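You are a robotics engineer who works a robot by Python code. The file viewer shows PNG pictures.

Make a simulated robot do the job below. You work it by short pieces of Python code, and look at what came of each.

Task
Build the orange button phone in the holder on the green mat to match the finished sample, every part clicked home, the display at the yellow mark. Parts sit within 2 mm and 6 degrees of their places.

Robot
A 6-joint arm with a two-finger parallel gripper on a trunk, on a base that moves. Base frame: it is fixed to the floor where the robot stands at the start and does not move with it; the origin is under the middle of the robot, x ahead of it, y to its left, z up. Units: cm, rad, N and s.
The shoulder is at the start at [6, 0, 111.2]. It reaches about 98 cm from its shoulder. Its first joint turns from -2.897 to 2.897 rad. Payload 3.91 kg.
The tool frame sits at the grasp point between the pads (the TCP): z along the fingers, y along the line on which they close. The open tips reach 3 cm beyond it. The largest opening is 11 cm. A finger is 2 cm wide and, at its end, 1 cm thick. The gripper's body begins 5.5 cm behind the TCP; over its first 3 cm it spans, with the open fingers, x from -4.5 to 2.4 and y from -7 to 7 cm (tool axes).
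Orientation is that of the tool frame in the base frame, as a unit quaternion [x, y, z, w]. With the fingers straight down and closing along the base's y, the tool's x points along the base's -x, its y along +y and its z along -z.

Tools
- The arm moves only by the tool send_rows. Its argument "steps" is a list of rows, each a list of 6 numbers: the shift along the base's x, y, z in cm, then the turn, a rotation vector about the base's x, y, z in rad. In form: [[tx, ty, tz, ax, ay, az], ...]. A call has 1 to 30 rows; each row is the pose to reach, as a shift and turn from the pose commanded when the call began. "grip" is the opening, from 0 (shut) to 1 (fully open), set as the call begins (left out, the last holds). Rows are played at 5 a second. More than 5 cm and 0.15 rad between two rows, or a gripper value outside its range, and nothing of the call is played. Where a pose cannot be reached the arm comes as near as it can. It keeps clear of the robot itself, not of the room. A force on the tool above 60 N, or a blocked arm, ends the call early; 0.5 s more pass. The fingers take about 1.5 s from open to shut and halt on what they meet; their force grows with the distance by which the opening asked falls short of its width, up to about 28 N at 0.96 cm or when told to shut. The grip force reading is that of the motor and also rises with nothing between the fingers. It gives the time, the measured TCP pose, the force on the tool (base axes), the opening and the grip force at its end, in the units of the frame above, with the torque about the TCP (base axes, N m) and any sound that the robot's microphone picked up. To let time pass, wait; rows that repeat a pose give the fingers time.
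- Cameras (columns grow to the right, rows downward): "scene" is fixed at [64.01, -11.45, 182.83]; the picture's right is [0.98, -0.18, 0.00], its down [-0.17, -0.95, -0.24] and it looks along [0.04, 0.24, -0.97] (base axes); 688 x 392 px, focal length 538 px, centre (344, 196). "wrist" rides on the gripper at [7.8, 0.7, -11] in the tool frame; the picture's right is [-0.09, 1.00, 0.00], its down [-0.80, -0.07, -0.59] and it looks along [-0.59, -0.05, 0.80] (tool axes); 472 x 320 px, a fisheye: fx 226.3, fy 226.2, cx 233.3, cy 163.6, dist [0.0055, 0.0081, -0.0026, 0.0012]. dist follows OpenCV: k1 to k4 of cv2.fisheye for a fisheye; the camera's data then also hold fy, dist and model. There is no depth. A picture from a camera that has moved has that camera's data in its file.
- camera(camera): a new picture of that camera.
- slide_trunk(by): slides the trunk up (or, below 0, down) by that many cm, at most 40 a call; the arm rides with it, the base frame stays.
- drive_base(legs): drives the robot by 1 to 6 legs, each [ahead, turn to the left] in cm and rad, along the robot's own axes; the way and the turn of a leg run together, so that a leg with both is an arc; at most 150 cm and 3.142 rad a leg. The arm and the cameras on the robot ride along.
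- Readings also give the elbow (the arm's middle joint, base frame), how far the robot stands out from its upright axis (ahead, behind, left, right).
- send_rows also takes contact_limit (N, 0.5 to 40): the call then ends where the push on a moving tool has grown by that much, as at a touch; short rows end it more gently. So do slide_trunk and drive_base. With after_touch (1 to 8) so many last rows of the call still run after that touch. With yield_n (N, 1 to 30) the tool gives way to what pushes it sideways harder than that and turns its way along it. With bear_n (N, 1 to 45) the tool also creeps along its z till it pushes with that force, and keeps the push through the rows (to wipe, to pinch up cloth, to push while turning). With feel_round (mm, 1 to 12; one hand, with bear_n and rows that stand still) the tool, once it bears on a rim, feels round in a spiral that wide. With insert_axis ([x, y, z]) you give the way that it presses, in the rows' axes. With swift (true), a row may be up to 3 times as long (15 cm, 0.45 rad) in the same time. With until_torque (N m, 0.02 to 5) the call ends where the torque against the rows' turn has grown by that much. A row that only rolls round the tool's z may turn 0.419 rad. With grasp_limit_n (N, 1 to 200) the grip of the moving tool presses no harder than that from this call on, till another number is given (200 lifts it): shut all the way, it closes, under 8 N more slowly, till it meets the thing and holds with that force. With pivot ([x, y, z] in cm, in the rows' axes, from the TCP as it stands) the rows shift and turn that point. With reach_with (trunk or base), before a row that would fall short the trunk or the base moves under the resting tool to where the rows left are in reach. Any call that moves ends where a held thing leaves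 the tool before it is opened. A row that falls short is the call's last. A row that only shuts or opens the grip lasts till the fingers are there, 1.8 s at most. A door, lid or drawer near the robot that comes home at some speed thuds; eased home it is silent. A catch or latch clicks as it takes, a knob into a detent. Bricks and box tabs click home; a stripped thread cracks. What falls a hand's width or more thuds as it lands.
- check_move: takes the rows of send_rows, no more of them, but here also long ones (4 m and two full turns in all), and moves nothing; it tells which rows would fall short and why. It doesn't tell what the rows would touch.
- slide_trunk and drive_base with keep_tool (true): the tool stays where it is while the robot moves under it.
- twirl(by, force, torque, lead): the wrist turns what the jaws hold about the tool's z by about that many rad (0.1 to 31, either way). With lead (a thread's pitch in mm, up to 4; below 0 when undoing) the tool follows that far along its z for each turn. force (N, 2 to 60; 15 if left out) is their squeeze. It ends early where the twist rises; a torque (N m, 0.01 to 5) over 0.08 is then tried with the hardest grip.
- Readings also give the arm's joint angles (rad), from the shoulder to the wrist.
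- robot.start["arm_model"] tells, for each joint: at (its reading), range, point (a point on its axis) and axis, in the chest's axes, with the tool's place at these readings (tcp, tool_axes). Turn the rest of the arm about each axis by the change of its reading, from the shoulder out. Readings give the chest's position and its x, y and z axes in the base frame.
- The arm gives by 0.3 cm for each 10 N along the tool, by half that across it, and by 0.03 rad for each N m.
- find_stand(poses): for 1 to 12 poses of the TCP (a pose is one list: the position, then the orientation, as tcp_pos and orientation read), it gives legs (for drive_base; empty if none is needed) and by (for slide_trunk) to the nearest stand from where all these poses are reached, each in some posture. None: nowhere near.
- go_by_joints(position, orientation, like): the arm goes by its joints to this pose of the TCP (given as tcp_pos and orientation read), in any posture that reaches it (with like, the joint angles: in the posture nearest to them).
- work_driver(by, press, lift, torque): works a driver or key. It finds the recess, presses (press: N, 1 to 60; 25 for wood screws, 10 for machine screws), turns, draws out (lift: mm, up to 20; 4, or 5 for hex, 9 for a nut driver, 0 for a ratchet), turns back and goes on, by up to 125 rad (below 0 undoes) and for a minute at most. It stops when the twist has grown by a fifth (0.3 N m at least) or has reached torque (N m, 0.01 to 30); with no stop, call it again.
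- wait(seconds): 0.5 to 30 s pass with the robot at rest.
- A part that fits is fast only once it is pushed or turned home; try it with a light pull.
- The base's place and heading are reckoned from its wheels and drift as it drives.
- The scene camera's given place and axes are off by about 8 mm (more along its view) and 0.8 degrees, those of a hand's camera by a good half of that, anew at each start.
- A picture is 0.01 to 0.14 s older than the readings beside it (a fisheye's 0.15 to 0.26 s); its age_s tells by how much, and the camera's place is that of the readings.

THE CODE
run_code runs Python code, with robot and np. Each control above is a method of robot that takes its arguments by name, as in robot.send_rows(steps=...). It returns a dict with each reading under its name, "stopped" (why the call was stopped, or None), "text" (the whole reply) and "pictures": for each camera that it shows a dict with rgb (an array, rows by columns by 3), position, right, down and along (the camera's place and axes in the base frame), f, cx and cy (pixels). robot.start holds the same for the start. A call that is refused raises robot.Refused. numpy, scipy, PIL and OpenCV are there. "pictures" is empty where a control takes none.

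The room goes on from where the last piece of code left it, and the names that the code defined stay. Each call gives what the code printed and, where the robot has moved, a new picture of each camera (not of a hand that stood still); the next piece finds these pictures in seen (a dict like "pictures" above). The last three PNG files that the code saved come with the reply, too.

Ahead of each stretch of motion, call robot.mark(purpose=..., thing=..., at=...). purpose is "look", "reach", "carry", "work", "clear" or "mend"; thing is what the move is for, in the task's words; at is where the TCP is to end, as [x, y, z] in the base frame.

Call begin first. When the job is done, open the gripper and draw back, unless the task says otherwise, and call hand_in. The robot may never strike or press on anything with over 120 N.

Request:
begin()

```text
The code runs in /workdir/runs/start0.
time_s: 0.0
tcp_pos: [38.71, -29.22, 108.12]
orientation: [0.0, 1.0, 0.0, 0.0]
wrist_force: [0.6, -0.3, 0.0]
moment: [0.0, 0.01, 0.02]
opening: 10.98
gripper_force: 0.0
joint angles: [0.728, 0.234, 0.0, 2.026, 0.0, 0.881, -0.728]
elbow: [15.9, -8.42, 149.14]
trunk travel left (down, up): [-53.7, 7.3]
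robot x, y, heading: [-0.2, -0.37, 0.003]
stands out: [44.7, 26.0, 26.4, 36.2]
chest position: [0.1, -0.0, 111.24]
chest axes: [[1.0, 0.0, -0.0001], [0.0, 1.0, 0.0], [0.0001, 0.0, 1.0]]
at 0 s; pictures: scene, wrist
```

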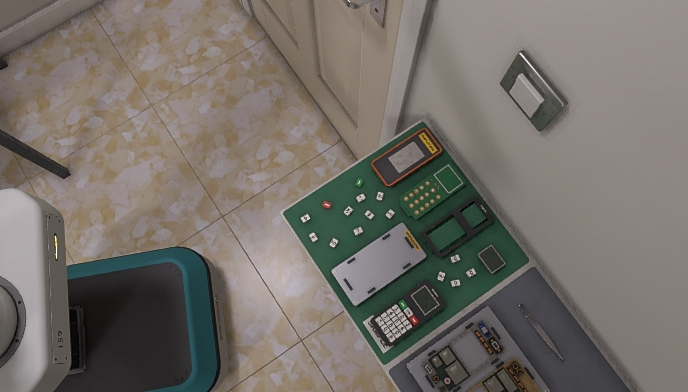

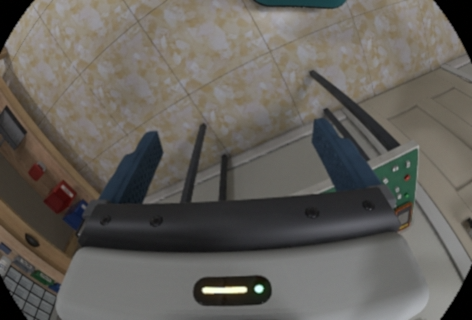

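```python
import numpy as np, cv2
from PIL import Image
s=robot.start
for k,v in s.items():
    if k!='pictures': print(k, v)
for c,p in s['pictures'].items():
    print(c,{k:(v if k!='rgb' else v.shape) for k,v in p.items()})
im=s['pictures']['scene']['rgb']
Image.fromarray(im[100:392,260:600]).resize((340*4,292*4),Image.LANCZOS).save('z.png')
```

```text
stopped None
text time_s: 0.0
tcp_pos: [38.71, -29.22, 108.12]
orientation: [0.0, 1.0, 0.0, 0.0]
wrist_force: [0.6, -0.3, 0.0]
moment: [0.0, 0.01, 0.02]
opening: 10.98
gripper_force: 0.0
joint angles: [0.728, 0.234, 0.0, 2.026, 0.0, 0.881, -0.728]
elbow: [15.9, -8.42, 149.14]
trunk travel left (down, up): [-53.7, 7.3]
robot x, y, heading: [-0.2, -0.37, 0.003]
stands out: [44.7, 26.0, 26.4, 36.2]
chest position: [0.1, -0.0, 111.24]
chest axes: [[1.0, 0.0, -0.0001], [0.0, 1.0, 0.0], [0.0001, 0.0, 1.0]]
time_s 0.0
tcp_pos [38.71, -29.22, 108.12]
orientation [0.0, 1.0, 0.0, 0.0]
wrist_force [0.6, -0.3, 0.0]
moment [0.0, 0.01, 0.02]
opening 10.98
gripper_force 0.0
joint angles [0.728, 0.234, 0.0, 2.026, 0.0, 0.881, -0.728]
elbow [15.9, -8.42, 149.14]
trunk travel left (down, up) [-53.7, 7.3]
robot x, y, heading [-0.2, -0.37, 0.003]
stands out [44.7, 26.0, 26.4, 36.2]
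chest position [0.1, -0.0, 111.24]
chest axes [[1.0, 0.0, -0.0001], [0.0, 1.0, 0.0], [0.0001, 0.0, 1.0]]
arm_model {'at': [0.72833, 0.23405, 0.0, 2.0258, 0.0, 0.88174, -0.72833], 'range': [[-2.86234, 2.86234], [-1.46608, 2.05949], [0.0, 0.0], [0.03491, 2.56563], [-2.86234, 2.86234], [-2.00713, 2.00713], [-3.00197, 3.00197]], 'point': [[5.99, 0.0, -15.98], [5.99, 0.0, 0.02], [8.07, -1.85, 11.69], [15.66, -8.62, 38.05], [24.27, -16.3, 33.44], [38.76, -29.23, 17.44], [38.76, -29.23, 10.44]], 'axis': [[0.0001, 0.0, -1.0], [0.6656, 0.7463, 0.0], [0.0, 0.0, 0.0], [0.6656, 0.7463, 0.0], [0.5761, -0.5138, -0.6358], [0.6656, 0.7463, 0.0], [0.0, 0.0, -1.0]], 'slides': [False, False, False, False, False, False, False], 'tcp': [38.76, -29.23, -3.06], 'tool_axes': [[-1.0, 0.0, 0.0], [0.0, 1.0, 0.0], [0.0, 0.0, -1.0]]}
scene {'position': array([ 64.01, -11.45, 182.83]), 'right': array([ 0.9843, -0.1763,  0.    ]), 'down': array([-0.171 , -0.9549, -0.2427]), 'along': array([ 0.0428,  0.2389, -0.9701]), 'f': 538.5, 'cx': 344.0, 'cy': 196.0, 'age_s': 0.098, 'rgb': (392, 688, 3)}
wrist {'position': array([ 30.96, -28.67, 119.07]), 'right': array([8.770e-02, 9.961e-01, 6.000e-04]), 'down': array([ 0.8019, -0.0709,  0.5933]), 'along': array([ 0.5911, -0.0516, -0.805 ]), 'f': 226.3, 'cx': 233.3, 'cy': 163.6, 'fy': 226.2, 'dist': array([ 0.0055,  0.0081, -0.0026,  0.0012]), 'model': 'fisheye', 'age_s': 0.248, 'rgb': (320, 472, 3)}
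at 0 s; pictures: z.png
```

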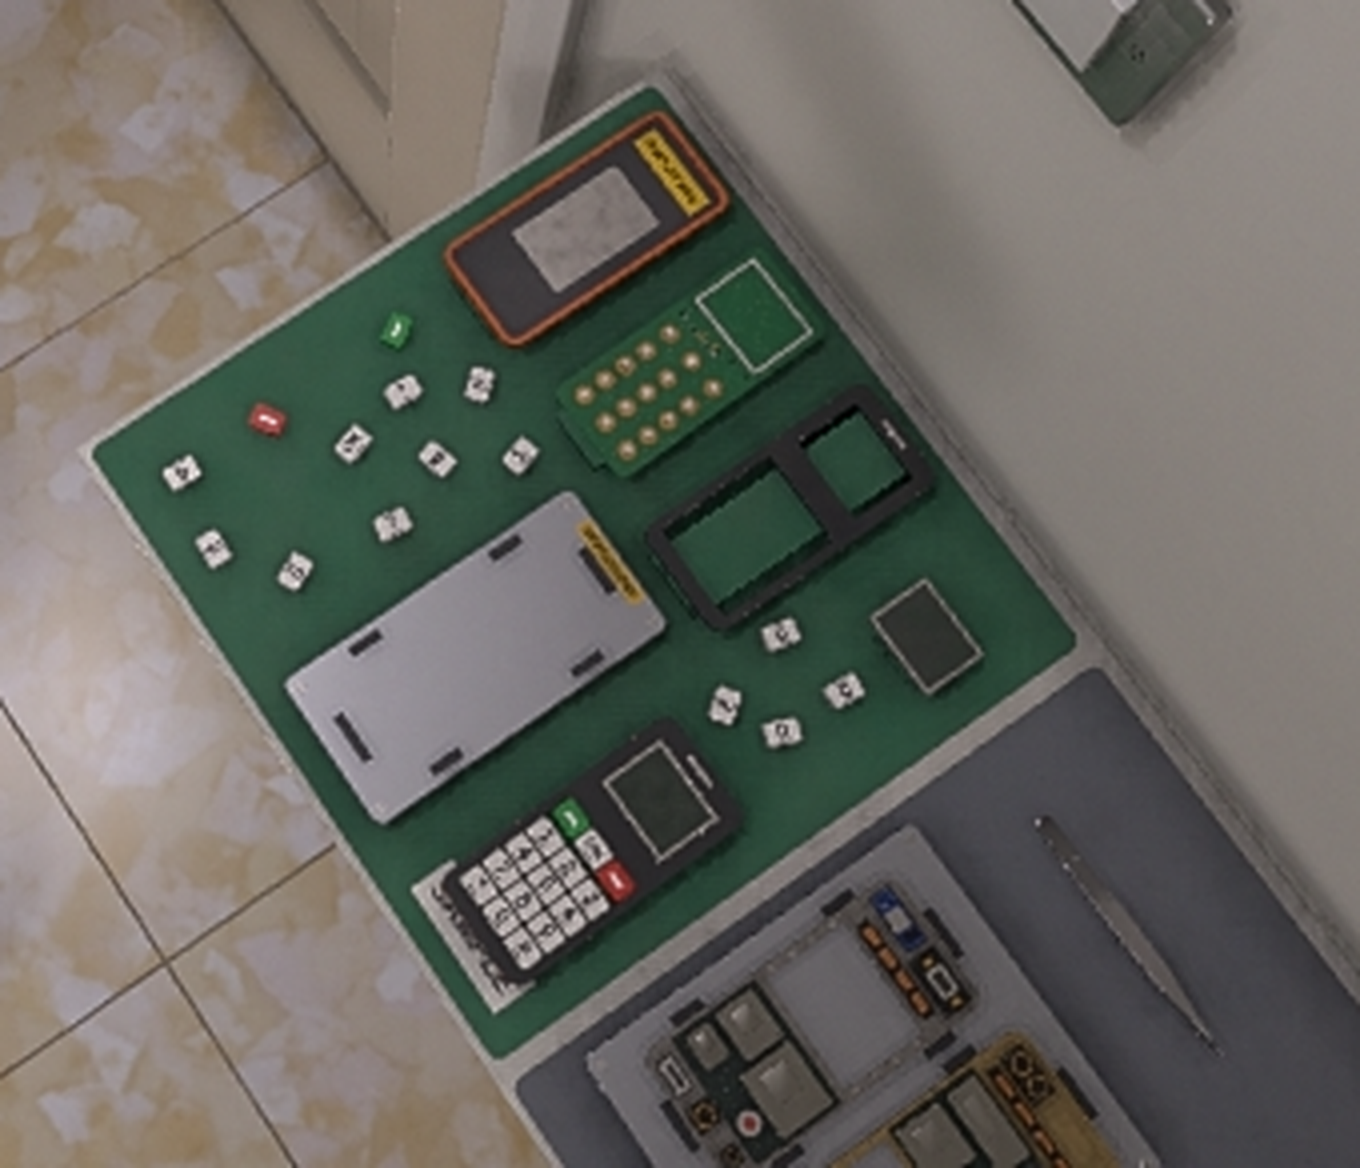

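```python
def grab(cam,n=1):
    acc=None
    for i in range(n):
        r=robot.camera(camera=cam); p=r['pictures'][cam]
        acc=p['rgb'].astype(np.float32) if acc is None else acc+p['rgb']
    p=dict(p); p['rgb']=np.clip(acc/n,0,255).astype(np.uint8); p['rgbf']=acc/n
    return p
def ray(p,u,v):
    if p.get('model')=='fisheye':
        x=(u-p['cx'])/p['f']; y=(v-p['cy'])/p['fy']; td=np.hypot(x,y); th=td; k=p['dist']
        for _ in range(10):
            th=td/(1+k[0]*th**2+k[1]*th**4+k[2]*th**6+k[3]*th**8)
        s_=np.sin(th)/max(td,1e-9); d=np.array([x*s_,y*s_,np.cos(th)])
    else:
        d=np.array([(u-p['cx'])/p['f'],(v-p['cy'])/p['f'],1.0])
    d=d[0]*np.array(p['right'])+d[1]*np.array(p['down'])+d[2]*np.array(p['along'])
    return d/np.linalg.norm(d)
def onz(p,u,v,z):
    d=ray(p,u,v); o=np.array(p['position']); return o+d*(z-o[2])/d[2]
def proj(p,P):
    P=np.asarray(P,float); D=P-np.array(p['position'])
    x=D@np.array(p['right']); y=D@np.array(p['down']); z=D@np.array(p['along'])
    if p.get('model')=='fisheye':
        r=np.hypot(x,y); th=np.arctan2(r,z); k=p['dist']
        td=th*(1+k[0]*th**2+k[1]*th**4+k[2]*th**6+k[3]*th**8); s_=td/np.maximum(r,1e-9)
        return np.stack([p['cx']+p['f']*x*s_,p['cy']+p['fy']*y*s_],-1)
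    return np.stack([p['cx']+p['f']*x/z,p['cy']+p['f']*y/z],-1)
def tri(obs):
    A=np.zeros((3,3)); b=np.zeros(3)
    for p,u,v in obs:
        d=ray(p,u,v); M=np.eye(3)-np.outer(d,d); A+=M; b+=M@np.array(p['position'])
    X=np.linalg.solve(A,b)
    return X,[np.round(proj(p,X)-[u,v],2) for p,u,v in obs]
S0=grab('scene',12); W0=grab('wrist',6)
Image.fromarray(S0['rgb'][110:370,270:550]).resize((280*5,260*5),Image.BICUBIC).save('z.png')
Image.fromarray(W0['rgb'][120:250,340:440]).resize((100*8,130*8),Image.BICUBIC).save('w.png')
print(robot.camera(camera='scene')['text'])
```

```text
taken
at 0 s; pictures: z.png, w.png
```

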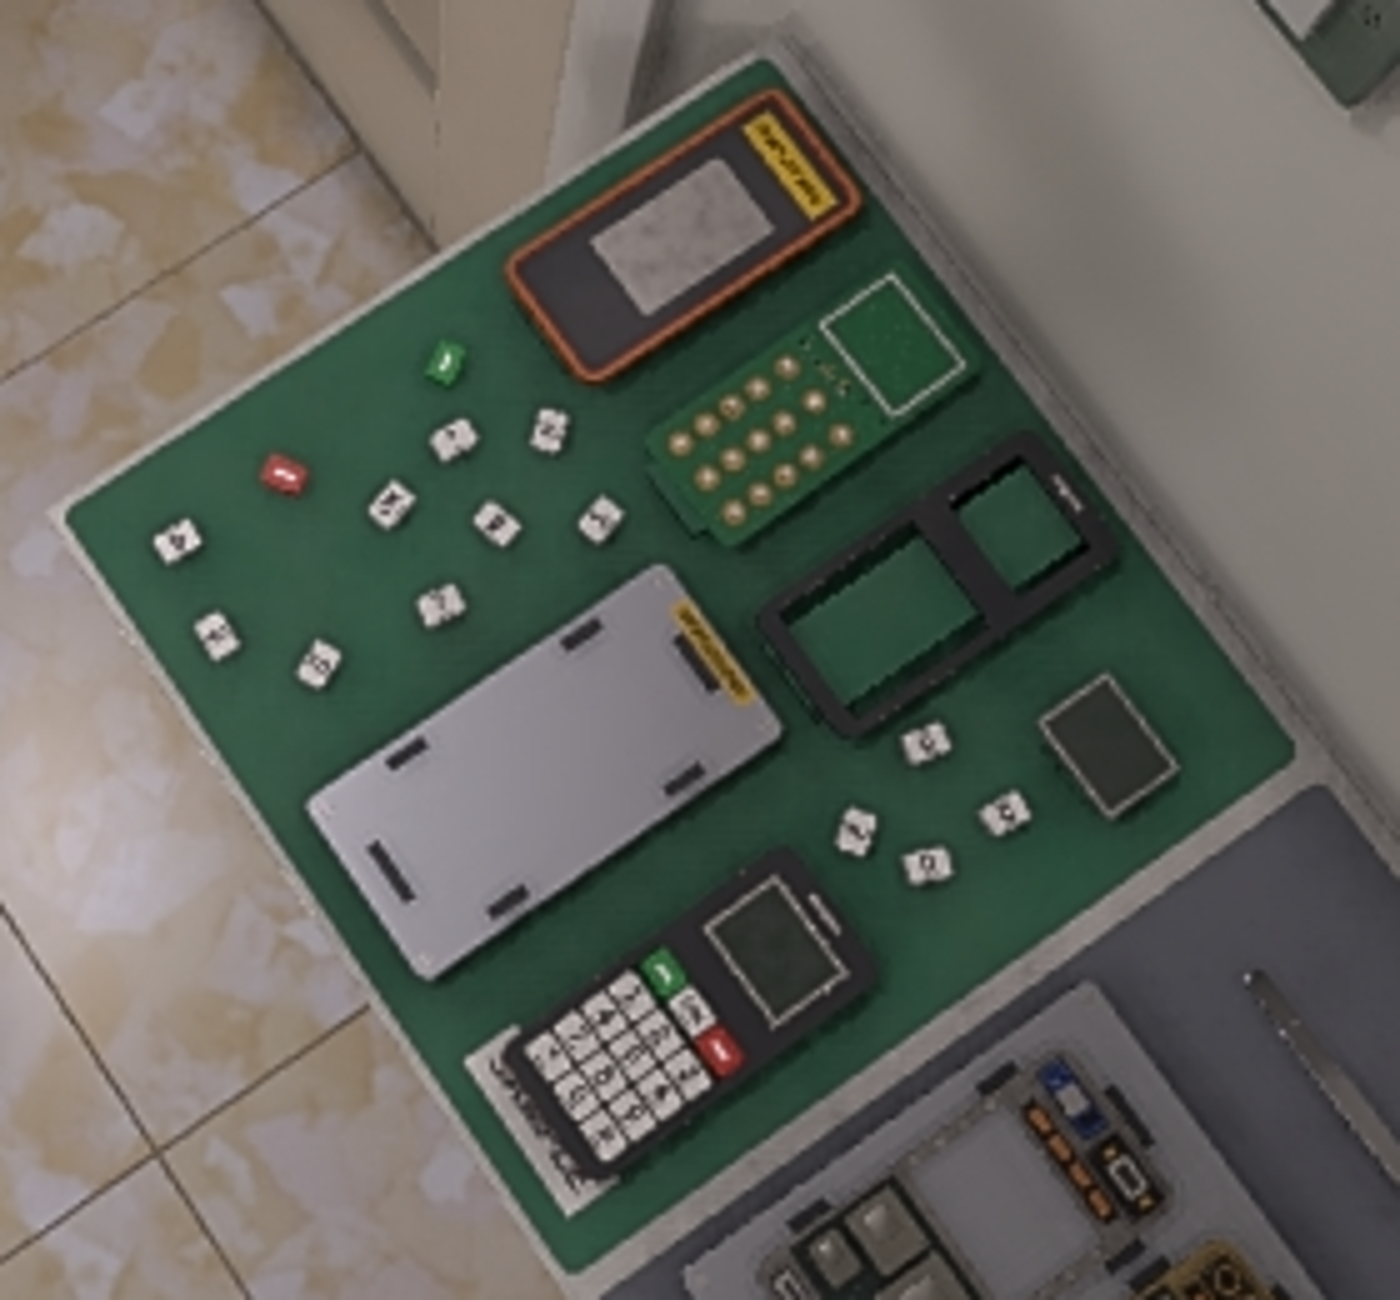

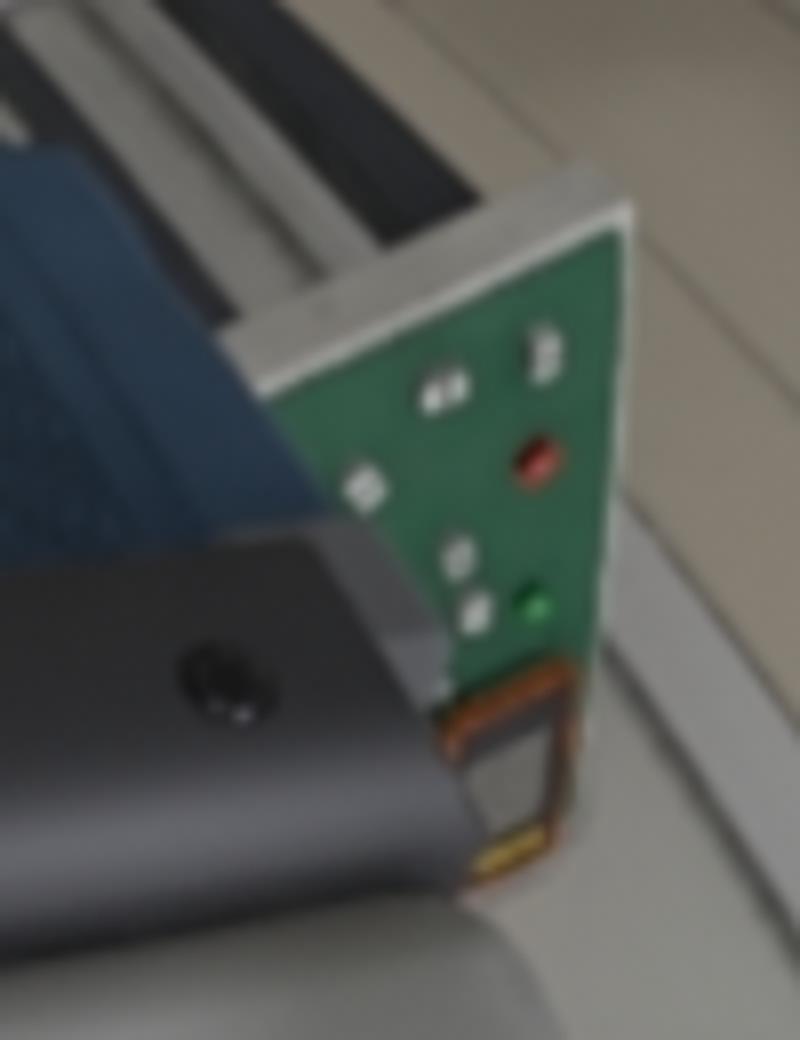

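```python
def sp(x,y): return (270+(x+.5)/5-.5,110+(y+.5)/5-.5)
def wp(x,y): return (340+(x+.5)/8-.5,120+(y+.5)/8-.5)
for n,a,b in [('corner',(48,511),(634,205)),('red',(285,474),(540,462)),('green',(446,363),(536,605)),('4',(178,540),(546,355)),('k',(217,636),(443,392)),('k2',(319,664),(366,487))]:
    print(n,tri([(S0,*sp(*a)),(W0,*wp(*b))]))
```

```text
corner (array([55.56917436, 12.30479732, 83.79550267]), [array([-1.57, -0.95]), array([-1.14,  0.82])])
red (array([64.64304036, 11.97144766, 84.47259376]), [array([-1.29, -0.95]), array([-0.98,  0.62])])
green (array([71.38486895, 15.15234468, 84.50036564]), [array([-1.24, -0.97]), array([-0.92,  0.54])])
4 (array([60.28661524, 10.17468505, 84.474413  ]), [array([-1.3 , -0.91]), array([-1.01,  0.66])])
k (array([61.17586495,  6.29899792, 84.5764084 ]), [array([-1.05, -0.82]), array([-0.88,  0.55])])
k2 (array([64.68159437,  4.66286916, 84.52374684]), [array([-1.23, -1.05]), array([-1.05,  0.62])])
at 0 s; pictures: none, as the robot has not moved
```

```python
ZM=84.0
cs=[onz(S0,*sp(*a),ZM) for a in [(64,516),(766,55),(1298,752),(570,1280)]]
print(np.round(cs,2))
for i in range(4):
    d=cs[(i+1)%4]-cs[i]; print(np.linalg.norm(d),np.degrees(np.arctan2(d[1],d[0])))
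hs=[onz(S0,*sp(*a),ZM+0.5) for a in [(303,806),(662,561),(787,734),(428,984)]]
print(np.round(hs,2))
for i in range(4):
    d=hs[(i+1)%4]-hs[i]; print(np.linalg.norm(d),np.degrees(np.arctan2(d[1],d[0])))
```

```text
[[ 56.42  11.73  84.  ]
 [ 86.26  25.16  84.  ]
 [ 99.72  -5.04  84.  ]
 [ 69.8  -18.51  84.  ]]
32.73259729395375 24.236473637835598
33.069103936336525 -65.97778820476366
32.816912179543195 -155.7596684645205
33.07173633924993 113.87615412259001
[[63.4  -0.6  84.5 ]
 [78.09  5.99 84.5 ]
 [81.3  -1.13 84.5 ]
 [66.73 -7.64 84.5 ]]
16.101382411566714 24.16968989032878
7.814975345148715 -65.81325225459848
15.954909318329367 -155.9191877137108
7.791646980394494 115.26409459510678
at 0 s; pictures: none, as the robot has not moved
```

```python
TH=np.radians(24.1); E1=np.array([np.cos(TH),np.sin(TH),0]); E2=np.array([-np.sin(TH),np.cos(TH),0]); O=np.array([72.38,-0.85,0])
def rect(p,z,O,E1,E2,a0,a1,b0,b1,sc,grid=True,src=None,interp=cv2.INTER_CUBIC,gs=1):
    # picture: up = +E1 (a), left = +E2 (b)
    H=int((a1-a0)*sc); W=int((b1-b0)*sc)
    a=a1-(np.arange(H)+.5)/sc; b=b1-(np.arange(W)+.5)/sc
    P=np.array([O[0],O[1],z])+a[:,None,None]*E1+b[None,:,None]*E2
    uv=proj(p,P).astype(np.float32)
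    im=cv2.remap(p['rgb'] if src is None else src,uv[...,0],uv[...,1],interp)
    if grid:
        im=np.ascontiguousarray(im)
        for A in np.arange(np.ceil(a0/gs)*gs,a1,gs):
            y=int((a1-A)*sc); cv2.line(im,(0,y),(10,y),(255,255,0),1); cv2.putText(im,'%g'%A,(12,y+4),0,0.4,(255,255,0),1)
        for B in np.arange(np.ceil(b0/gs)*gs,b1,gs):
            x=int((b1-B)*sc); cv2.line(im,(x,0),(x,10),(255,255,0),1); cv2.putText(im,'%g'%B,(x-6,22),0,0.4,(255,255,0),1)
    return im
Image.fromarray(rect(S0,84.6,O,E1,E2,-11,25,-16,20,36,gs=2)).save('z.png')
for z in (20,30,40): print(onz(S0,213,290,z),onz(S0,222,370,z),onz(S0,185,248,z))
print(onz(S0,405,110,84), onz(S0,268,36,0), onz(S0,357,158,0))
```

```text
[27.58330725  7.06128372 20.        ] [ 27.44553243 -16.06309512  20.        ] [20.68724375 21.12229992 20.        ]
[29.82040685  5.92443647 30.        ] [ 29.69109329 -15.77978768  30.        ] [23.34785643 19.12191302 30.        ]
[32.05750645  4.78758922 40.        ] [ 31.93665416 -15.49648023  40.        ] [26.00846911 17.12152612 40.        ]
[83.28153535 27.96457098 84.        ] [ 54.78507242 100.02135329   0.        ] [79.095135   46.49466856  0.        ]
at 0 s; pictures: z.png
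```

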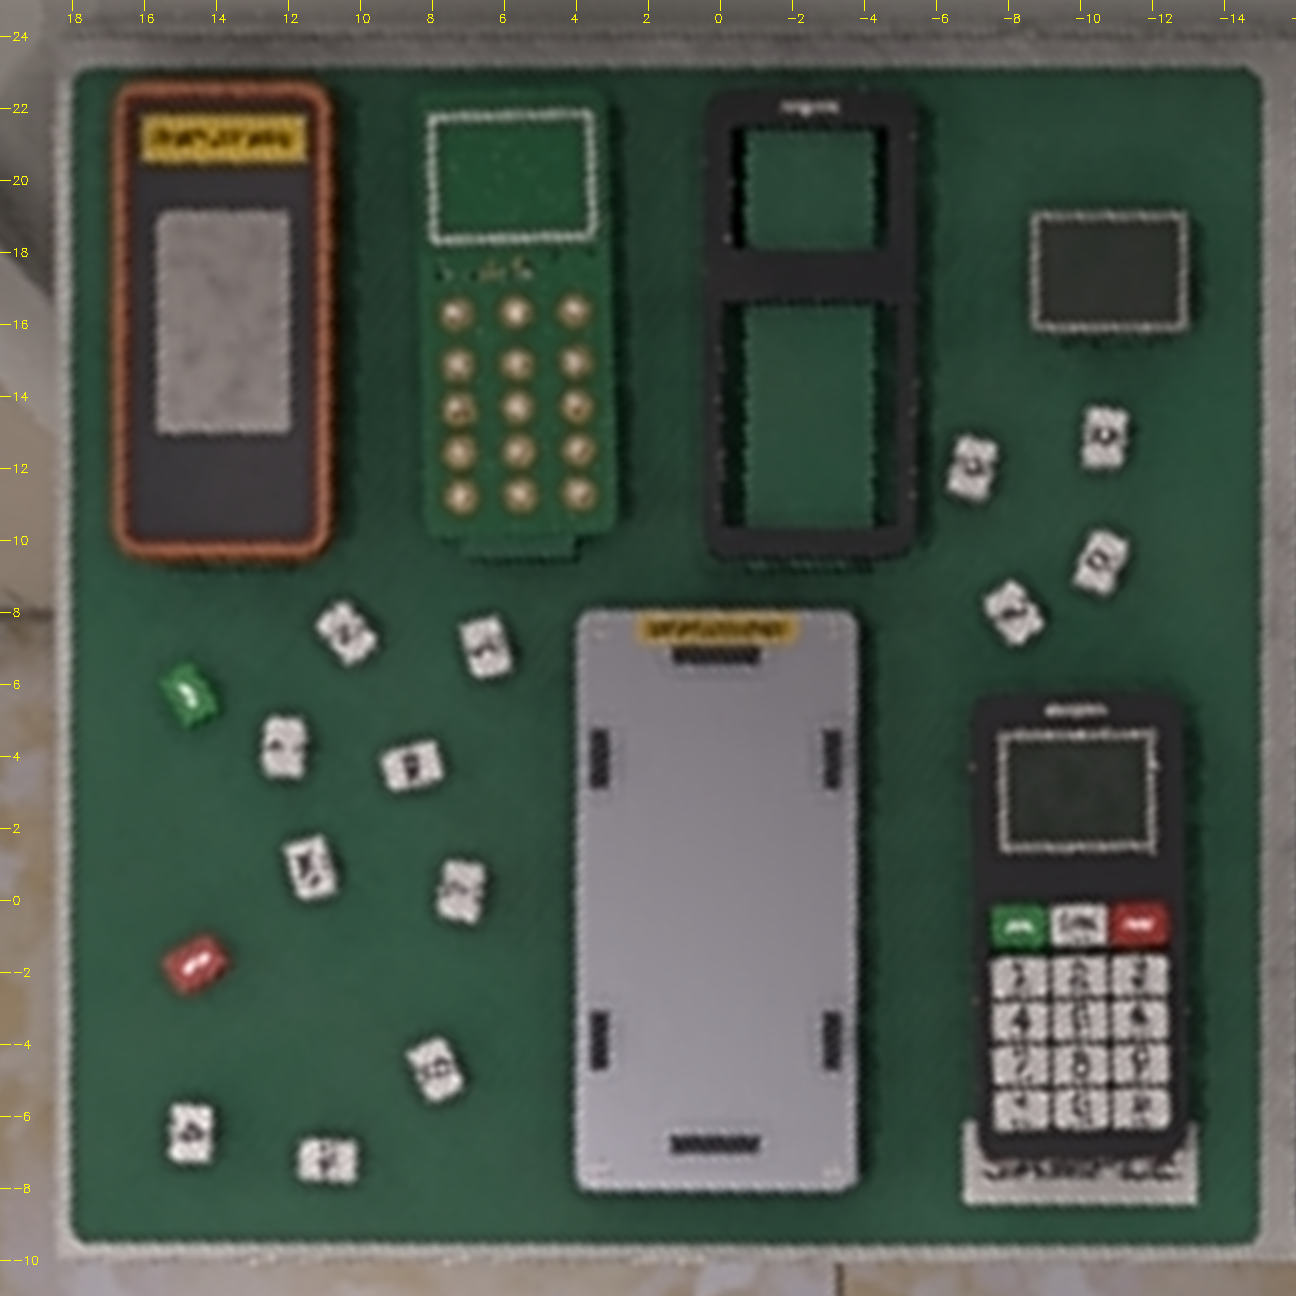

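```python
from scipy.spatial.transform import Rotation as Rot
R0=np.diag([-1.,1,-1])
def Ryaw(psi): return Rot.from_rotvec([0,0,psi]).as_matrix()@R0
def W(a,b,z): return np.array([O[0],O[1],z])+a*E1+b*E2
def AB(P): 
    P=np.asarray(P,float); return np.stack([(P-O)@E1,(P-O)@E2,P[...,2]],-1)
last=dict(robot.start); LOG=[]
def note(r,show=True):
    global last
    last=r; LOG.append({k:v for k,v in r.items() if k!='pictures'})
    if show:
        R=Rot.from_quat(r['orientation']).as_matrix()
        rv=Rot.from_matrix(R@Ryaw(TH).T).as_rotvec()
        print('t',r['time_s'],'ab',np.round(AB(r['tcp_pos']),2),'rot',np.round(np.degrees(rv),2),'F',r['wrist_force'],'M',r['moment'],'open',r['opening'],'gf',r['gripper_force'],'stopped',r['stopped'])
        std=('time_s','tcp_pos','orientation','wrist_force','moment','opening','gripper_force','joint angles','elbow','trunk travel','robot x','stands out','chest ')
        for l in r['text'].split('\n'):
            if not l.startswith(std): print('   >',l)
    return r
robot.mark(purpose='reach',thing='orange back shell',at=[58.7,-29.2,108.1])
r=note(robot.drive_base(legs=[[20,0]]))
print(r['text'])
```

```text
t 1.9 ab [-24.46 -20.34 108.01] rot [  0.     0.   -24.21] F [-0.7, -0.5, 0.7] M [0.02, -0.02, 0.0] open 10.98 gf 0.1 stopped None
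time_s: 1.9
tcp_pos: [58.36, -29.4, 108.01]
orientation: [0.001, 1.0, 0.0, 0.0]
wrist_force: [-0.7, -0.5, 0.7]
moment: [0.02, -0.02, 0.0]
opening: 10.98
gripper_force: 0.1
joint angles: [0.728, 0.234, 0.0, 2.026, 0.0, 0.881, -0.728]
elbow: [35.43, -8.63, 149.24]
trunk travel left (down, up): [-53.7, 7.3]
robot x, y, heading: [19.51, -0.18, -0.002]
stands out: [44.6, 26.0, 26.4, 36.2]
chest position: [19.65, -0.07, 111.15]
chest axes: [[1.0, -0.002, 0.0007], [0.002, 1.0, 0.0], [-0.0007, 0.0, 1.0]]
at 2 s; pictures: scene, wrist
```

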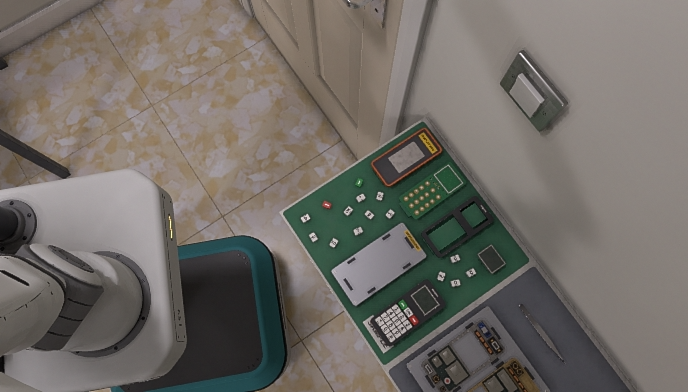

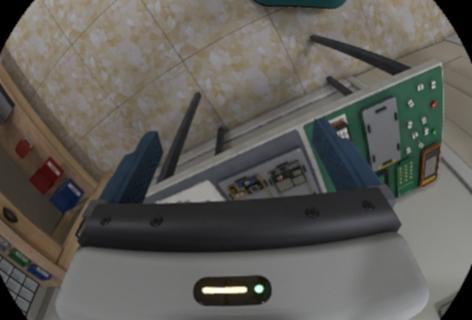

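```python
from scipy.interpolate import PchipInterpolator
def cur():
    return np.array(last['tcp_pos'],float), Rot.from_quat(last['orientation']).as_matrix()
def plan(wps,v=2.6,w=0.11,nmin=2,ease=True):
    # wps: list of (pos, R); smooth path from the present pose, rows relative to it
    p0,Rc=cur()
    X=[np.zeros(6)]
    for p,R in wps:
        X.append(np.r_[np.asarray(p,float)-p0,Rot.from_matrix(R@Rc.T).as_rotvec()])
    X=np.array(X)
    seg=np.maximum(np.linalg.norm(np.diff(X[:,:3],axis=0),axis=1)/v,np.linalg.norm(np.diff(X[:,3:],axis=0),axis=1)/w)+1e-6
    T=np.r_[0,np.cumsum(seg)]
    f=PchipInterpolator(T,X) if len(X)>2 else (lambda t: np.outer(t/T[-1],X[1]))
    n=max(nmin,int(np.ceil(T[-1]*1.1)))
    while True:
        u=np.arange(1,n+1)/n
        s_=0.55*u+0.45*(3*u**2-2*u**3) if ease else u
        rows=f(s_*T[-1]); d=np.diff(np.vstack([np.zeros(6),rows]),axis=0)
        if np.linalg.norm(d[:,:3],axis=1).max()<4.8 and np.linalg.norm(d[:,3:],axis=1).max()<0.145: break
        n+=1
    return rows
def go(wps,grip=None,show=True,v=2.6,w=0.11,nmin=2,ease=True,**kw):
    rows=plan(wps,v,w,nmin,ease)
    assert len(rows)<=30,len(rows)
    if grip is not None: kw['grip']=float(grip)
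    return note(robot.send_rows(steps=rows.tolist(),**kw),show)
def Y(deg): return Ryaw(TH+np.radians(deg))
VIEWS={}
def look(name,n=6):
    p=grab('wrist',n); p['tcp'],p['R']=cur(); p['opening']=last['opening']; VIEWS[name]=p; return p
def big(p,fn,k=3,box=None):
    im=p['rgb'] if box is None else p['rgb'][box[1]:box[3],box[0]:box[2]]
    Image.fromarray(im[::-1,::-1]).resize((im.shape[1]*k,im.shape[0]*k),Image.BICUBIC).save(fn)
robot.mark(purpose='reach',thing='orange back shell',at=W(4,-8,93).tolist())
go([(W(-8,-12,98),Y(-8)),(W(4,-8,93),Y(0))],grip=0.75)
p=look('v1'); big(p,'w.png')
Image.fromarray(rect(p,85.5,O,E1,E2,-10,12,-16,6,55)).save('z.png')
```

```text
t 5.4 ab [ 4.04 -8.   93.16] rot [ 0.02 -0.11  0.03] F [-0.6, 0.7, -0.4] M [0.0, -0.02, 0.02] open 8.3 gf 0.0 stopped None
   > joints allow a turn about the tool's z of: [3.491, -2.443]
at 5 s; pictures: scene, wrist, w.png, z.png
```

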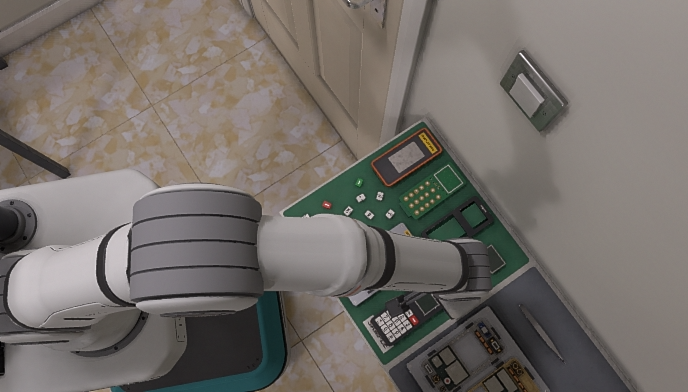

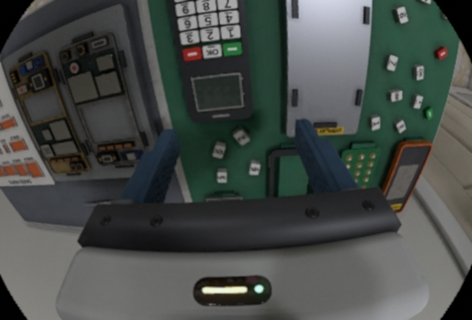

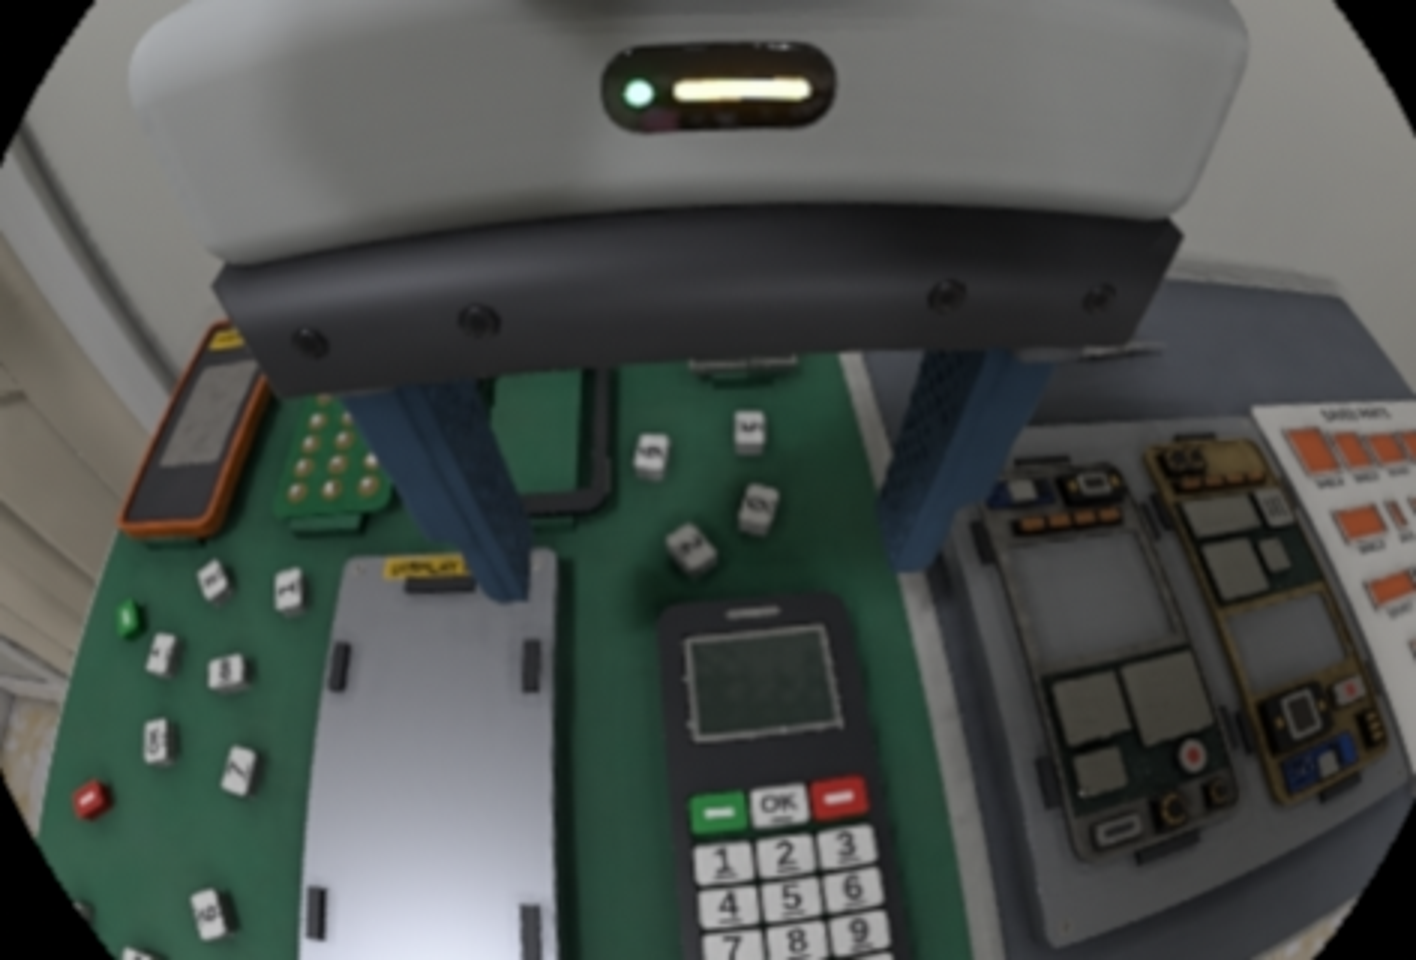

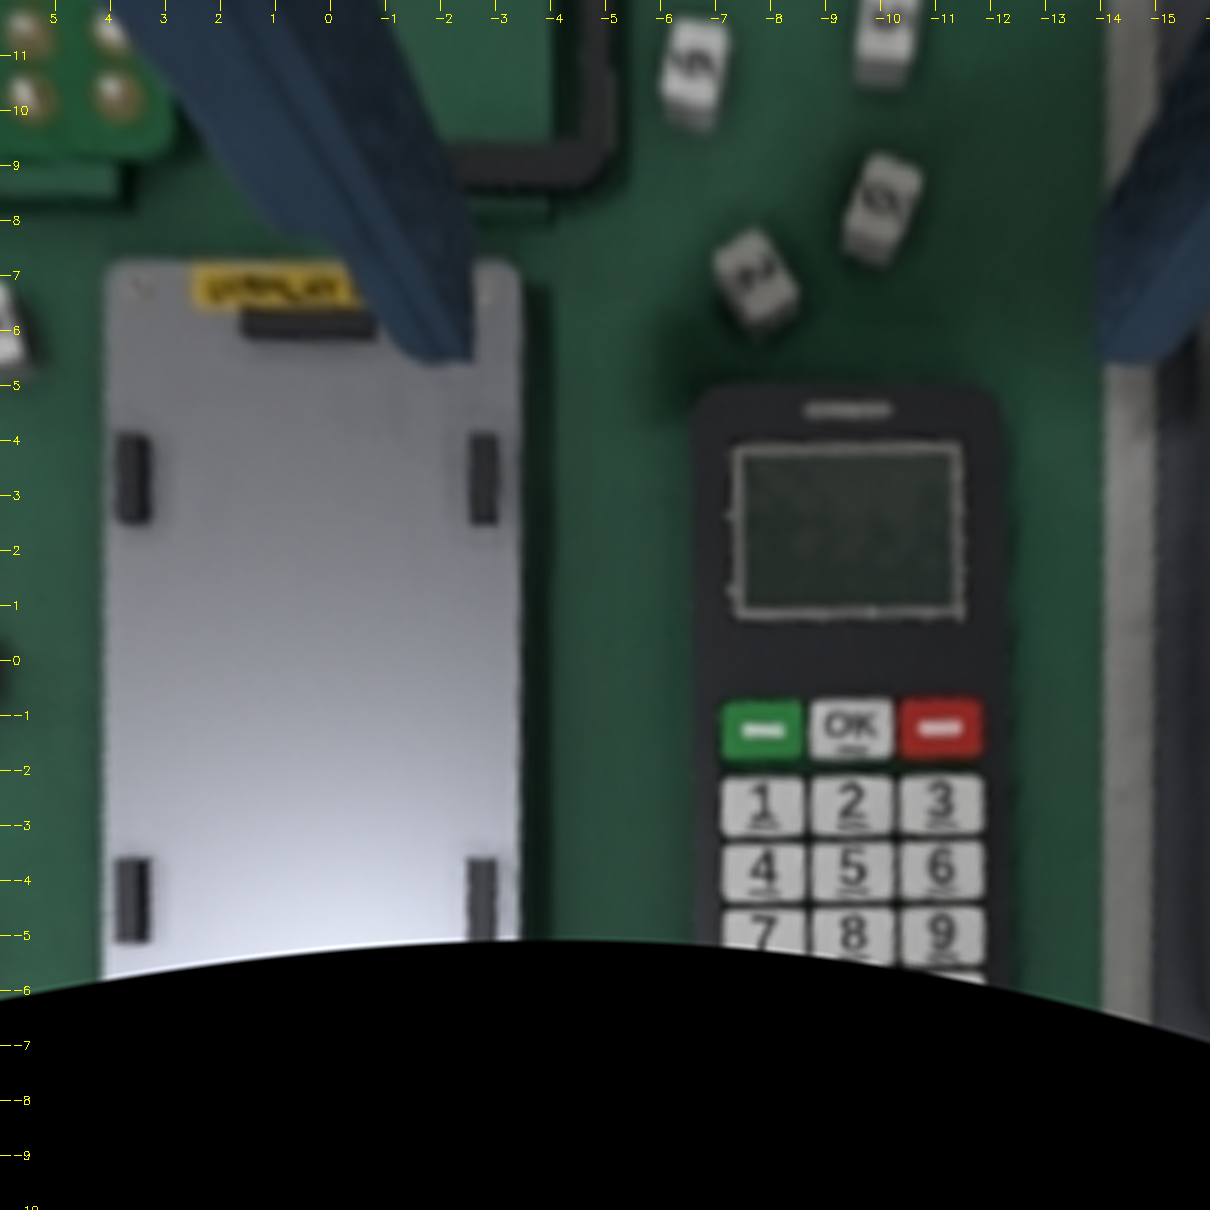

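```python
Image.fromarray(rect(VIEWS['v1'],84.8,O,E1,E2,5,19,-14,-2,80)).save('z0.png')
go([(W(6,10,93),Y(0))])
p=look('v2'); big(p,'w.png')
Image.fromarray(rect(p,84.8,O,E1,E2,-5,17,-4,19,55)).save('z.png')
```

```text
t 7.6 ab [ 6.18  9.85 92.88] rot [-0.11 -0.02  0.03] F [-0.4, -0.8, -1.1] M [-0.01, 0.0, 0.0] open 8.3 gf 0.3 stopped None
   > joints allow a turn about the tool's z of: [3.142, -2.793]
at 8 s; pictures: scene, wrist, z0.png, w.png, z.png
```

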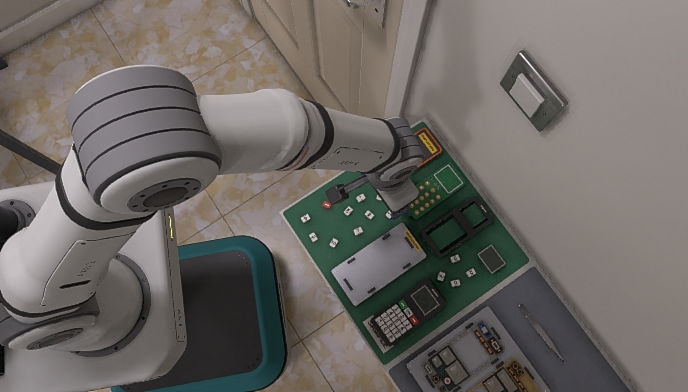

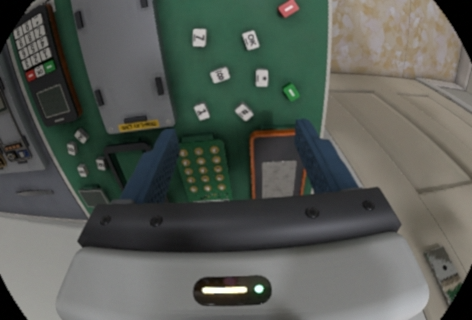

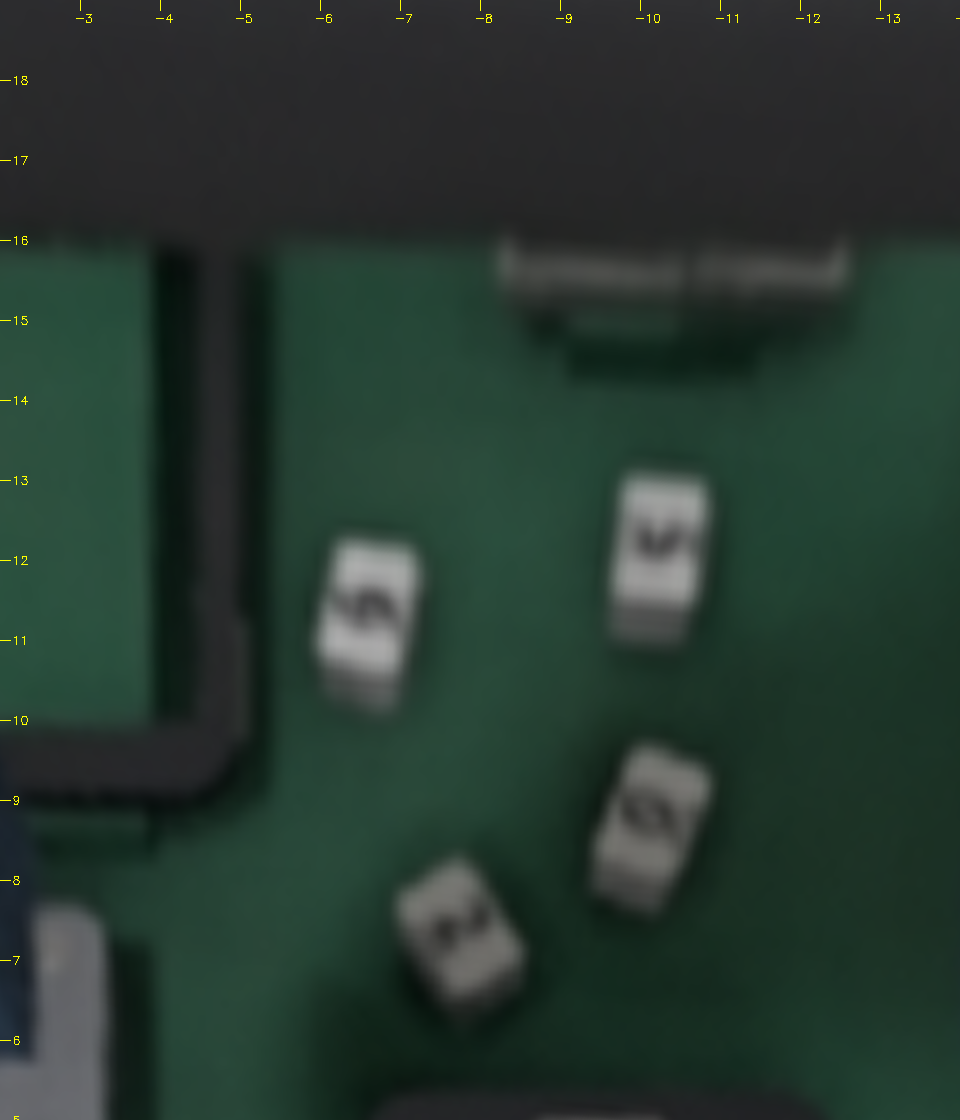

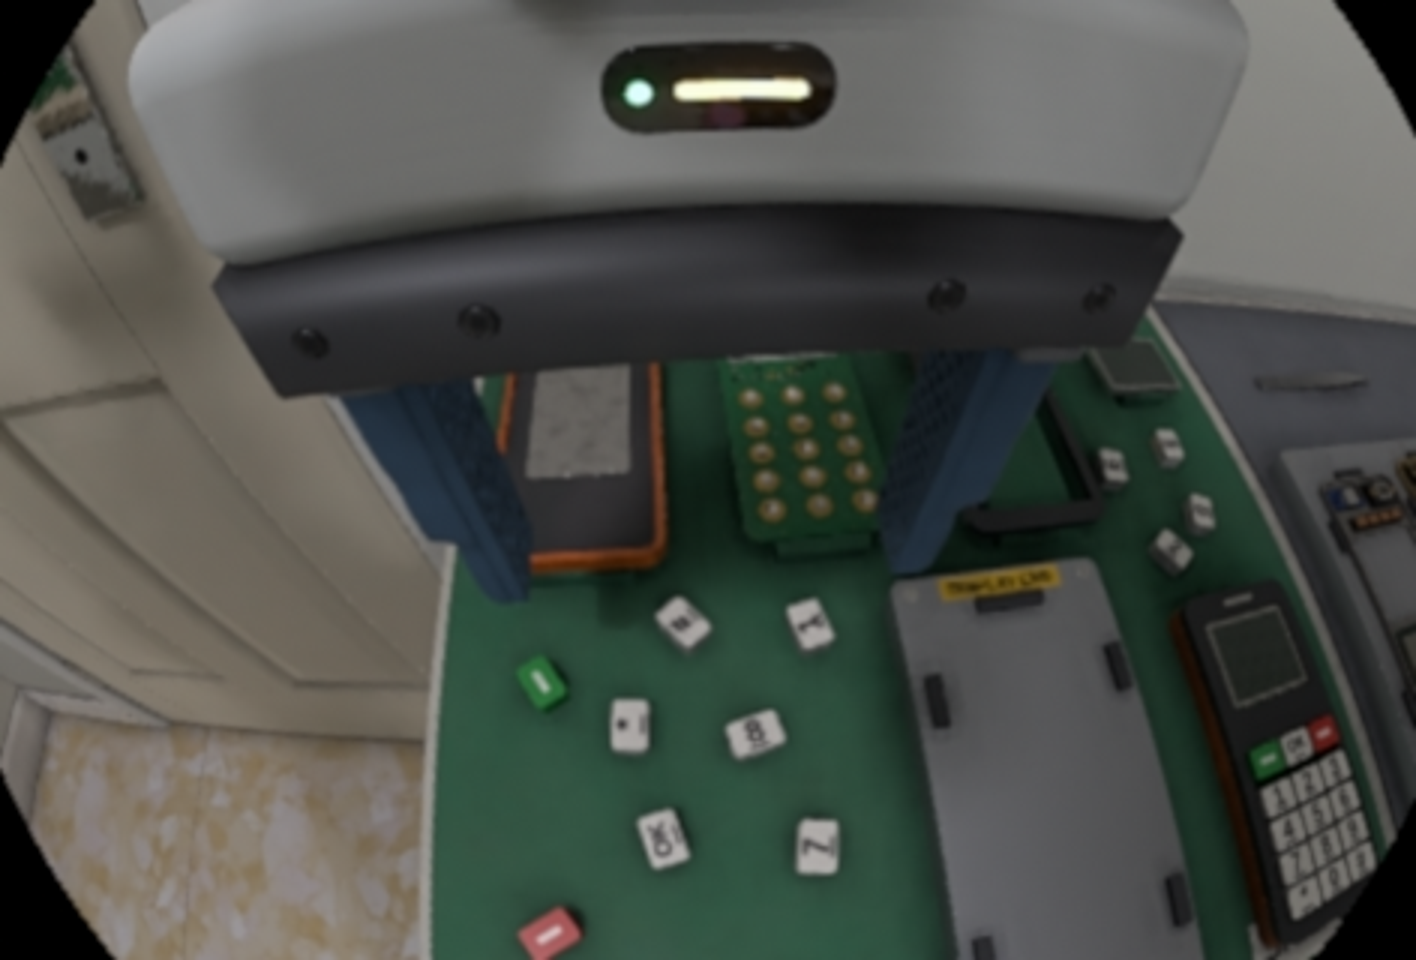

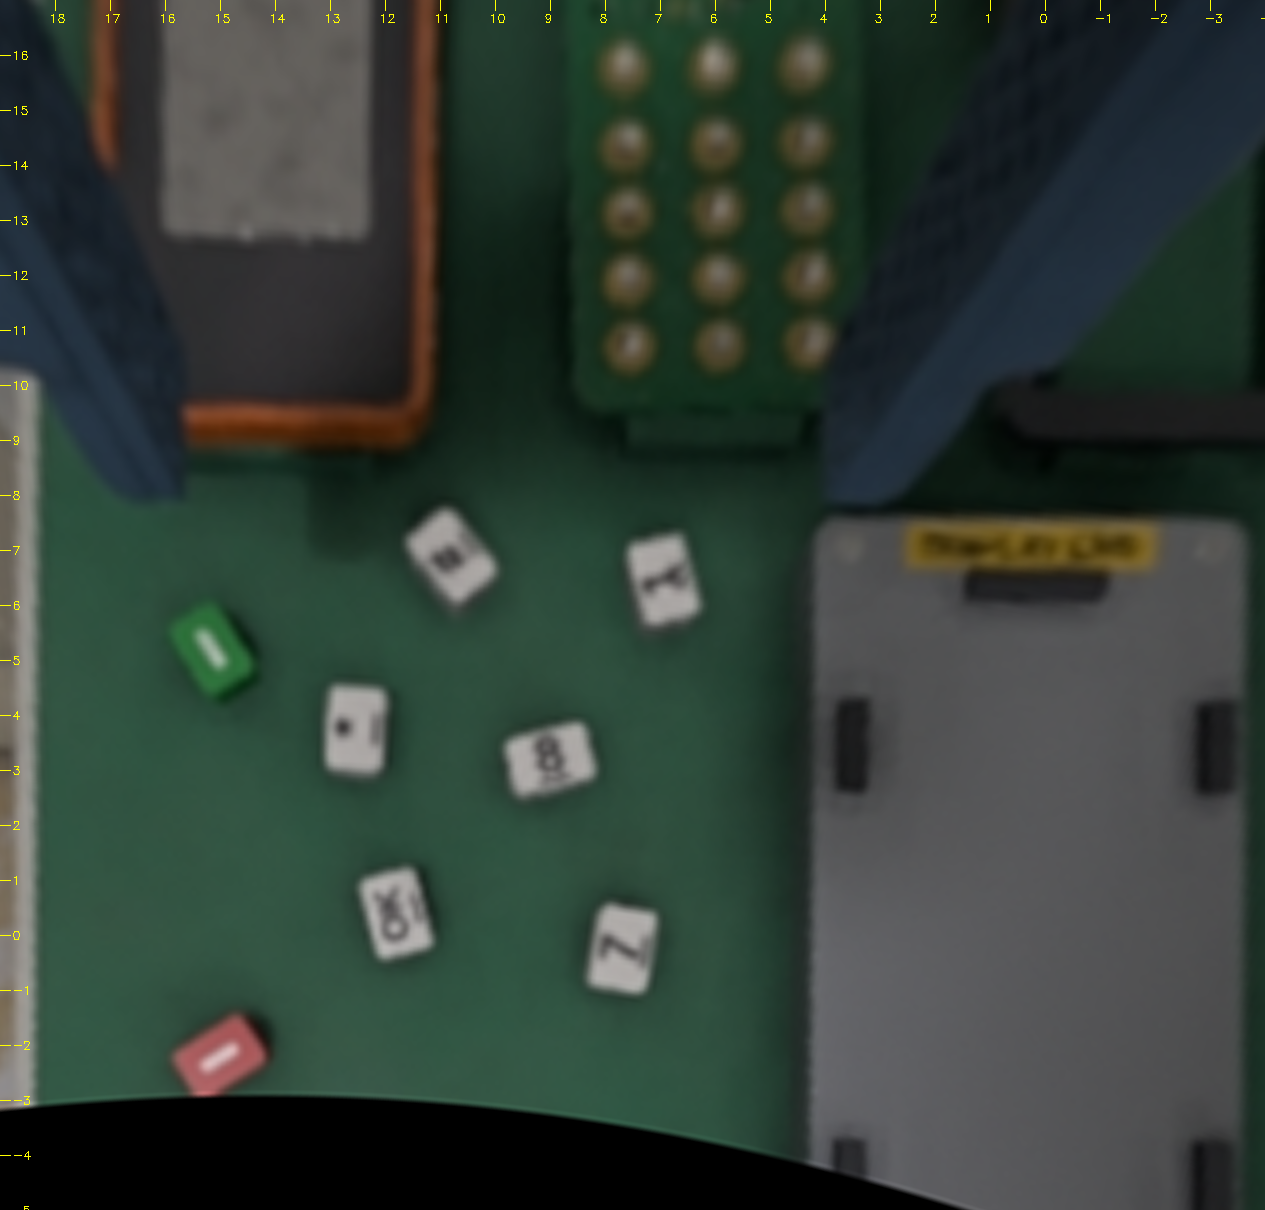

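```python
def ona(p,u,v,a):
    d=ray(p,u,v); o=np.array(p['position']); t=(a-(o-O)@E1)/(d@E1); return AB(o+t*d)
for a in (23,24,24.5):
    print(a,[np.round(ona(S0,u,v,a),1) for u,v in [(521,51),(568,100),(541,131),(501,82)]])
Image.fromarray(S0['rgb'][30:200,380:590]).resize((210*5,170*5),Image.BICUBIC).save('z.png')
def rp(p,z,a1,b1,sc,x,y): # pixel of a rectified picture back to the camera's pixel
    return proj(p,W(a1-(y+.5)/sc,b1-(x+.5)/sc,z))
v1=VIEWS['v1']; v2=VIEWS['v2']
pairs={'blkL':((133,479),(852,745),(599,758)),'blkR':((484,478),(1215,746),(833,758))}
for n,(q1,q2,q3) in pairs.items():
    o1=(v1,*rp(v1,85.5,12,6,55,*q1)); o2=(v2,*rp(v2,84.8,17,19,55,*q2)); o3=(S0,*rp(S0,84.6,25,20,36,*q3))
    X,e=tri([o1,o2]); print(n,np.round(AB(X),2),e)
# finger tips
def intool(p,u,v,z=3.0):
    d=p['R'].T@ray(p,u,v); o=p['R'].T@(np.array(p['position'])-p['tcp']); return o+d*(z-o[2])/d[2]
print(v1['R'].T@(np.array(v1['position'])-v1['tcp']), v1['R'].T@v1['right'], v1['R'].T@v1['down'], v1['R'].T@v1['along'])
print(v2['R'].T@(np.array(v2['position'])-v2['tcp']), v2['R'].T@v2['right'], v2['R'].T@v2['down'], v2['R'].T@v2['along'])
def trect(p,z,x0,x1,y0,y1,sc):
    return rect(p,(p['tcp']+z*p['R'][:,2])[2],p['tcp']+z*p['R'][:,2],-p['R'][:,0],p['R'][:,1],x0,x1,y0,y1,sc)
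Image.fromarray(np.vstack([trect(v1,3,-3,4,-7,7,90),trect(v2,3,-3,4,-7,7,90)])).save('w.png')
```

```text
23 [array([ 23. ,   8.3, 125.9]), array([ 23. ,   0.4, 126.7]), array([2.300e+01, 1.000e-01, 1.177e+02]), array([ 23. ,   8.4, 117.7])]
24 [array([ 24. ,   8.7, 124.2]), array([ 24. ,   0.6, 125.1]), array([ 24. ,   0.3, 115.8]), array([ 24. ,   8.8, 115.8])]
24.5 [array([ 24.5,   8.9, 123.4]), array([ 24.5,   0.6, 124.3]), array([ 24.5,   0.3, 114.9]), array([ 24.5,   9. , 114.9])]
blkL [ 3.33  3.69 85.31] [array([ 0.02, -0.2 ]), array([0.04, 0.19])]
blkR [ 3.34 -2.75 85.29] [array([ 0.04, -0.42]), array([0.04, 0.36])]
[  7.68993859   0.49054925 -10.87526579] [-0.08812931  0.9960829   0.00195606] [-0.80191355 -0.0697122  -0.59350377] [-0.59096352 -0.05378229  0.80487982]
[  7.63690547   0.72309305 -11.01824447] [-8.93921007e-02  9.95956816e-01 -8.85129668e-04] [-0.80057889 -0.07241409 -0.59479416] [-0.59241615 -0.05234164  0.80395638]
at 8 s; pictures: z.png, w.png
```

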